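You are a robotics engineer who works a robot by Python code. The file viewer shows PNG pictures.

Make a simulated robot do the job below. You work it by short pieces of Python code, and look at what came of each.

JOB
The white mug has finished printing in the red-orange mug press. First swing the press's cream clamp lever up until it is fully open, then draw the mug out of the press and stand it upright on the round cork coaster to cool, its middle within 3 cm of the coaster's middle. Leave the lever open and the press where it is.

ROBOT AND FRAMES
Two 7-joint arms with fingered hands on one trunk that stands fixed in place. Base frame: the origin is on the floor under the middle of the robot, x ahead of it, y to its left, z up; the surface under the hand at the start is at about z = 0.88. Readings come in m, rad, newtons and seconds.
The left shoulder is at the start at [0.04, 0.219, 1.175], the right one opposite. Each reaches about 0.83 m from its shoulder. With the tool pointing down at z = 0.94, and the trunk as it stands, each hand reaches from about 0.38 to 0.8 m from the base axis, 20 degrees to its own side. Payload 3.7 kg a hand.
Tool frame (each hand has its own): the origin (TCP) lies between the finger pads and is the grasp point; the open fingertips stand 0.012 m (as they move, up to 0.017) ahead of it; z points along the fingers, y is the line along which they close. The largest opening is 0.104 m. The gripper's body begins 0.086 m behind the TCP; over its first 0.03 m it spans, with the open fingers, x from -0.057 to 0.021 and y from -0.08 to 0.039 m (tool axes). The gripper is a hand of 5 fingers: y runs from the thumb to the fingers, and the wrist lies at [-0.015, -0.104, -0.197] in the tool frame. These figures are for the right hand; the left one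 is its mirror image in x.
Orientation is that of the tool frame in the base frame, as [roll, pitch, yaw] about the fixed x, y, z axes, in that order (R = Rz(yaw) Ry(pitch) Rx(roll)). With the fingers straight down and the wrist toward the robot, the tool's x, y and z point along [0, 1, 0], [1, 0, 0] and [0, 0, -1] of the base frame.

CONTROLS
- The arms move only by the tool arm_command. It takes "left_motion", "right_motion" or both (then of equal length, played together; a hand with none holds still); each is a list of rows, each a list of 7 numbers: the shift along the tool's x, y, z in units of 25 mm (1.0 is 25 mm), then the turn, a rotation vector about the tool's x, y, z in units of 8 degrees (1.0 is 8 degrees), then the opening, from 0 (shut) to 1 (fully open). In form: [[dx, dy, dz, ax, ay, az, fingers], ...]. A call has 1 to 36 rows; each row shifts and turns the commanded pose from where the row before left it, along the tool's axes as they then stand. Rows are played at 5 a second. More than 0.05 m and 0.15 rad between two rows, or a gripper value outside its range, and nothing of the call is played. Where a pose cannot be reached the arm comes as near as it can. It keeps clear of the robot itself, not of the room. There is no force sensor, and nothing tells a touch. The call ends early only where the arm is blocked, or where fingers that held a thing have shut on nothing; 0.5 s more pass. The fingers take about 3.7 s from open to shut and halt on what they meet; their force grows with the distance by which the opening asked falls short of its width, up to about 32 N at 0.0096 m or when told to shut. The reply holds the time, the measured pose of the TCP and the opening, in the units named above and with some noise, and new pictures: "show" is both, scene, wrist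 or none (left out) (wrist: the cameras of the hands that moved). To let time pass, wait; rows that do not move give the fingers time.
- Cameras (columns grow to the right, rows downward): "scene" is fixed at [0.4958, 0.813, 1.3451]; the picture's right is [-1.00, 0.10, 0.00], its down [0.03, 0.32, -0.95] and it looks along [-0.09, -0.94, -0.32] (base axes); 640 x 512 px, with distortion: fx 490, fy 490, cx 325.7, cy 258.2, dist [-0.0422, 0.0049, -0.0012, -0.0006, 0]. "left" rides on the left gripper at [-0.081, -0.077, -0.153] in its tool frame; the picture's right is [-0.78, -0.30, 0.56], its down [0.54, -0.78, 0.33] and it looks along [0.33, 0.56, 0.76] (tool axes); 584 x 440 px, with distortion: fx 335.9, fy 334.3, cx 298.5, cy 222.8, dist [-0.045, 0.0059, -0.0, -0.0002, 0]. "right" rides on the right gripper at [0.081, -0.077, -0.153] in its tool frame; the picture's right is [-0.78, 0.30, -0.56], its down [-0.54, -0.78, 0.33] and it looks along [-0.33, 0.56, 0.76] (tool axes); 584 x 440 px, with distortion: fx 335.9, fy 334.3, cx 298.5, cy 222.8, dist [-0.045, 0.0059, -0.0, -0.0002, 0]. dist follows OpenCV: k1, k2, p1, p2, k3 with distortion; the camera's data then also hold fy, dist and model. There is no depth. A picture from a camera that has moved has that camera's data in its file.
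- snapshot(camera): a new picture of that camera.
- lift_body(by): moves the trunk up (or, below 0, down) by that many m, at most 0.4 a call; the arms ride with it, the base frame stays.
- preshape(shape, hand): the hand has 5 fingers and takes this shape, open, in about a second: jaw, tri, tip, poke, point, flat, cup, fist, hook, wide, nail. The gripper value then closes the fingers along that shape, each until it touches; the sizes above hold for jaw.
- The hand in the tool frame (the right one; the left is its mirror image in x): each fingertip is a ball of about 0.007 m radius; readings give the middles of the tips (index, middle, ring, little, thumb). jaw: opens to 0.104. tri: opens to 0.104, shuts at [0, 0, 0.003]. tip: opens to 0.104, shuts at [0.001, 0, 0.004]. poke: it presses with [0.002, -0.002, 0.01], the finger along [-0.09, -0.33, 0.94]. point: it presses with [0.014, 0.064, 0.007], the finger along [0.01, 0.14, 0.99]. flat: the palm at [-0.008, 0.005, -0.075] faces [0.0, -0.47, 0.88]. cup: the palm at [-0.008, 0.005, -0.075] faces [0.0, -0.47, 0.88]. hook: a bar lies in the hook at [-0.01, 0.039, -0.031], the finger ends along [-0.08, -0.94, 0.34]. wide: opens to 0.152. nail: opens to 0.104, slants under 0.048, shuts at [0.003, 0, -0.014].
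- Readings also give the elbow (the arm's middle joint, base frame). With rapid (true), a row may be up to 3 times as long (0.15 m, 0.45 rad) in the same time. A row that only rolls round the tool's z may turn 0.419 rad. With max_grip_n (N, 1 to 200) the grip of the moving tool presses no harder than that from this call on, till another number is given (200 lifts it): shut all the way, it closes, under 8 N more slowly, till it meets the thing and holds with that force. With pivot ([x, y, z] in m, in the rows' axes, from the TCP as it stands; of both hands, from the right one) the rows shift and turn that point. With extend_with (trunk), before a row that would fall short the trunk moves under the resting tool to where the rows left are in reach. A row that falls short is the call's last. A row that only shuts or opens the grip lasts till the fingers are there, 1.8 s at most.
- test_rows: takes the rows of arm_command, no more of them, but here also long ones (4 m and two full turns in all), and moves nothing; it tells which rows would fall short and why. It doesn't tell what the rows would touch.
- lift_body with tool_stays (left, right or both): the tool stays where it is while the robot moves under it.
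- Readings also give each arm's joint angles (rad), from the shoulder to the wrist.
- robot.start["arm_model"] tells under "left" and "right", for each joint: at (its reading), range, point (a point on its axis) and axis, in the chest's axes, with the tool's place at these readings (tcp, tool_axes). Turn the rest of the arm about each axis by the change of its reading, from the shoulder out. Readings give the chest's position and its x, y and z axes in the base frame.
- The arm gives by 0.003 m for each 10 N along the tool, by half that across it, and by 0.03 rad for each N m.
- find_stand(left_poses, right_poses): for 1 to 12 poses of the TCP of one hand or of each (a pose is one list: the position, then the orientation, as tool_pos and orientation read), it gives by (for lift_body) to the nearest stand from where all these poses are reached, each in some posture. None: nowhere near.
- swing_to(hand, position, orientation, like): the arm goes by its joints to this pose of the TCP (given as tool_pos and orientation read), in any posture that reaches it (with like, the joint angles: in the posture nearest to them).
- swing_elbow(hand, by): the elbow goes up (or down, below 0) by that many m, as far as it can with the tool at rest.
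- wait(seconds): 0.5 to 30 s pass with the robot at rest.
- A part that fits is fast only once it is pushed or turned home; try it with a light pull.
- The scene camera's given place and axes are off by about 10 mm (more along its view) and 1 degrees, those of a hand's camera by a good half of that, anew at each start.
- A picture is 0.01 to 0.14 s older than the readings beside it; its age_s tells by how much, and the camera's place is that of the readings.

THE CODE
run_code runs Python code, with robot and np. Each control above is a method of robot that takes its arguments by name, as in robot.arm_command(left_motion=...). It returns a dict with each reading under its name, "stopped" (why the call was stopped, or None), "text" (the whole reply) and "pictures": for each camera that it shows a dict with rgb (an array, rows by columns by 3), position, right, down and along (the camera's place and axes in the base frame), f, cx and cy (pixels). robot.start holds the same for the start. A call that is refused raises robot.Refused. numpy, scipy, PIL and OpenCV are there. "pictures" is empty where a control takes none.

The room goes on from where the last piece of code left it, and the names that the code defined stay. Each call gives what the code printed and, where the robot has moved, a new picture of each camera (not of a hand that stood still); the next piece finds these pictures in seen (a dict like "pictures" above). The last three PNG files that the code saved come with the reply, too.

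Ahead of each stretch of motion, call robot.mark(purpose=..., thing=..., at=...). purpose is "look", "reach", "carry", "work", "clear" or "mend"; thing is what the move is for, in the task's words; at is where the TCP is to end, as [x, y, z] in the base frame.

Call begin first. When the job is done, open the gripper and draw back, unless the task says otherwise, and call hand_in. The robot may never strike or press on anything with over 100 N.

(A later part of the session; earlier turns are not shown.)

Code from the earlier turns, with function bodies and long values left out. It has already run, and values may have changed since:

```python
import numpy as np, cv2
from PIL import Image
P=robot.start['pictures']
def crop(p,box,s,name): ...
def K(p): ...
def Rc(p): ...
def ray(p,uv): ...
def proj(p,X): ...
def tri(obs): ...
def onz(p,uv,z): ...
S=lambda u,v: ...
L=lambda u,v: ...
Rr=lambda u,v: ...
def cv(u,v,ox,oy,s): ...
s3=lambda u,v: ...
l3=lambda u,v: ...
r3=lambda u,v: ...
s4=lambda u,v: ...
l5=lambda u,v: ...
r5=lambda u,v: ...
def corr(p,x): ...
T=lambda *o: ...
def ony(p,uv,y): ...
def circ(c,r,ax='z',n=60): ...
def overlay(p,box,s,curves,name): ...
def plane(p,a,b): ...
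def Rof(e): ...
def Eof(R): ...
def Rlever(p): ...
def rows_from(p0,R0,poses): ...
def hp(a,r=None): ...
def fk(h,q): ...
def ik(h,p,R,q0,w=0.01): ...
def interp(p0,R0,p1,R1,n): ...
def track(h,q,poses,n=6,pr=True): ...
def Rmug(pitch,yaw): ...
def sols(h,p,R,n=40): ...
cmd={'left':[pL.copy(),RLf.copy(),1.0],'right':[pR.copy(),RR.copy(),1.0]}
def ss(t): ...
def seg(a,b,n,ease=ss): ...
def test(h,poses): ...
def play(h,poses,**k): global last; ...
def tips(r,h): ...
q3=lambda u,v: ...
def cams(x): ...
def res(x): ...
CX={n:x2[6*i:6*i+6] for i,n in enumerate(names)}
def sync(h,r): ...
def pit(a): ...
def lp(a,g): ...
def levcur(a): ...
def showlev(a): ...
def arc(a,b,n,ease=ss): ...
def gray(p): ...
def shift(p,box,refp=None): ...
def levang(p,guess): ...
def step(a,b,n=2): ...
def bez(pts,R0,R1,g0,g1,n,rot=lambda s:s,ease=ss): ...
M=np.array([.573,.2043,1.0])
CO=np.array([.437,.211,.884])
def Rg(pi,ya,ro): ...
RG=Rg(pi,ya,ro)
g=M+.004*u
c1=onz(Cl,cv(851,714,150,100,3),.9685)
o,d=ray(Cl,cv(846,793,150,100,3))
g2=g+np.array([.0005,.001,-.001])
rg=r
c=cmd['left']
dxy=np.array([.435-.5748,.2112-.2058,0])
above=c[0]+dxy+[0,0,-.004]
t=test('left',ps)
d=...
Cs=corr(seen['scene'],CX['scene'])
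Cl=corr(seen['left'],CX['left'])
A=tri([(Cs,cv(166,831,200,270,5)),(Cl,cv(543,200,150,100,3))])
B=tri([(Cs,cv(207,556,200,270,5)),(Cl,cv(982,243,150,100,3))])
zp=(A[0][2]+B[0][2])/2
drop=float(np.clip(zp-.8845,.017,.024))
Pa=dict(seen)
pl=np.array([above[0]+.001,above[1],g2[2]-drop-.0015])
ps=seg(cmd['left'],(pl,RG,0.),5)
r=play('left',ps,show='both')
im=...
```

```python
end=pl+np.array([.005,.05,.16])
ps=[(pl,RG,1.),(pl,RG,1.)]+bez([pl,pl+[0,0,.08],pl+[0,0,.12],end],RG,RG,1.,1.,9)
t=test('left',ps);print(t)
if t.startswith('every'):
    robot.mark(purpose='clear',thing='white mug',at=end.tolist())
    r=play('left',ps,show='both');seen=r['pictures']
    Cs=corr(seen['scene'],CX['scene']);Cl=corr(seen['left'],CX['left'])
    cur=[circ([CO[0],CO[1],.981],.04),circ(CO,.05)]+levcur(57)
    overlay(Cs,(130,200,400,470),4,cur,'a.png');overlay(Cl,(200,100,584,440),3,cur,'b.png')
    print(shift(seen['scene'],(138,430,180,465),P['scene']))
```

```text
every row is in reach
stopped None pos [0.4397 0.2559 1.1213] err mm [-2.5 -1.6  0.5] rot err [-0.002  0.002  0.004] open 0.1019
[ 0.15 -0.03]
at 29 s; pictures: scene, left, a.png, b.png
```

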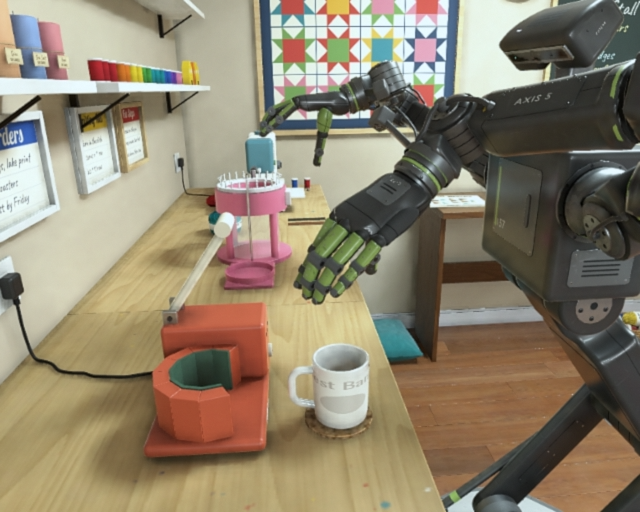

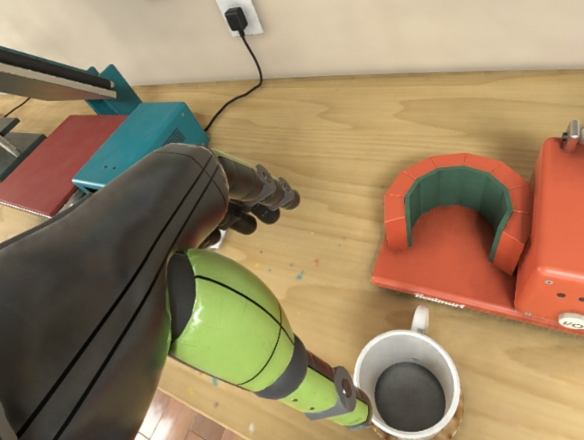

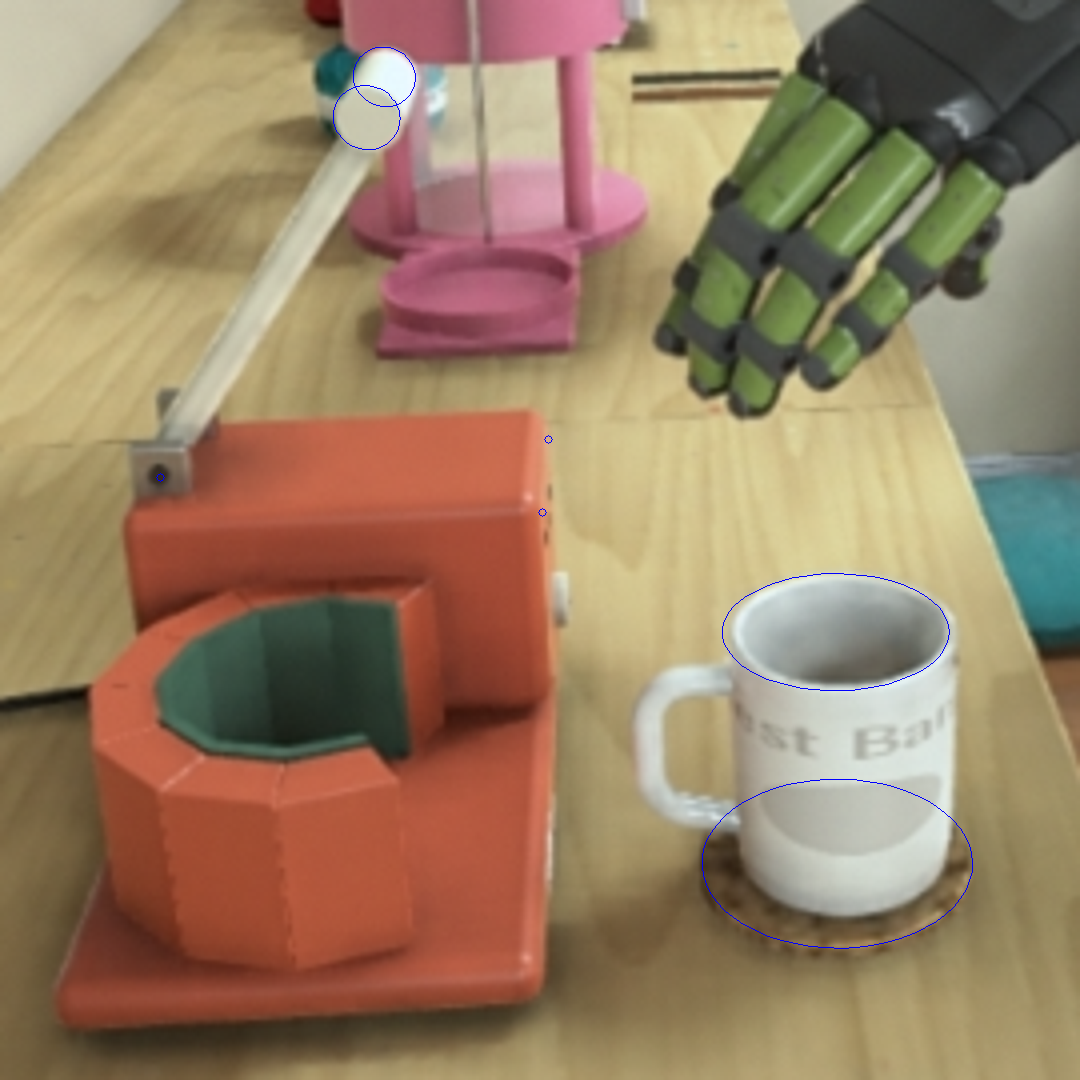

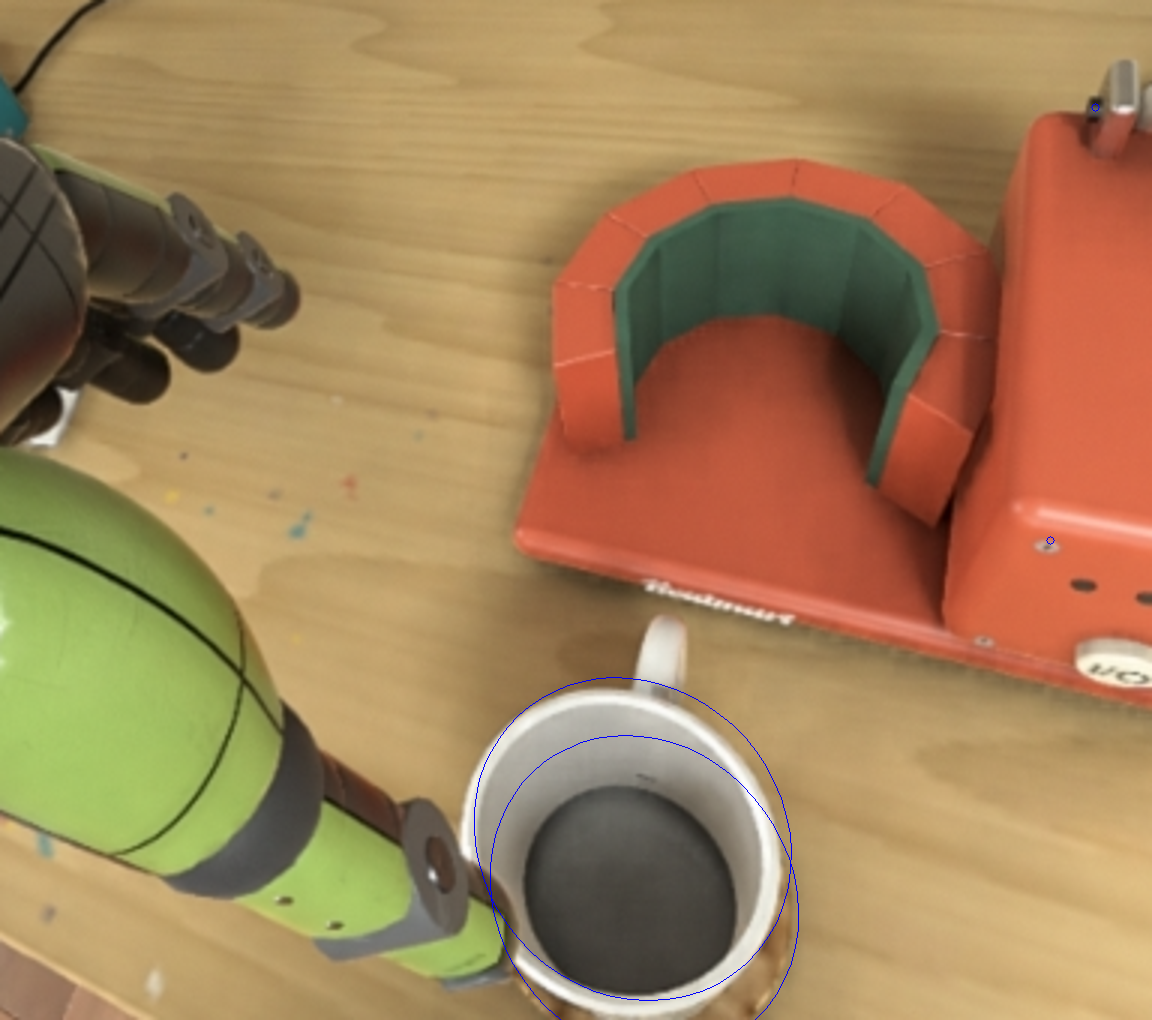

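Request:
hand_in()

```text
Handed in.
```

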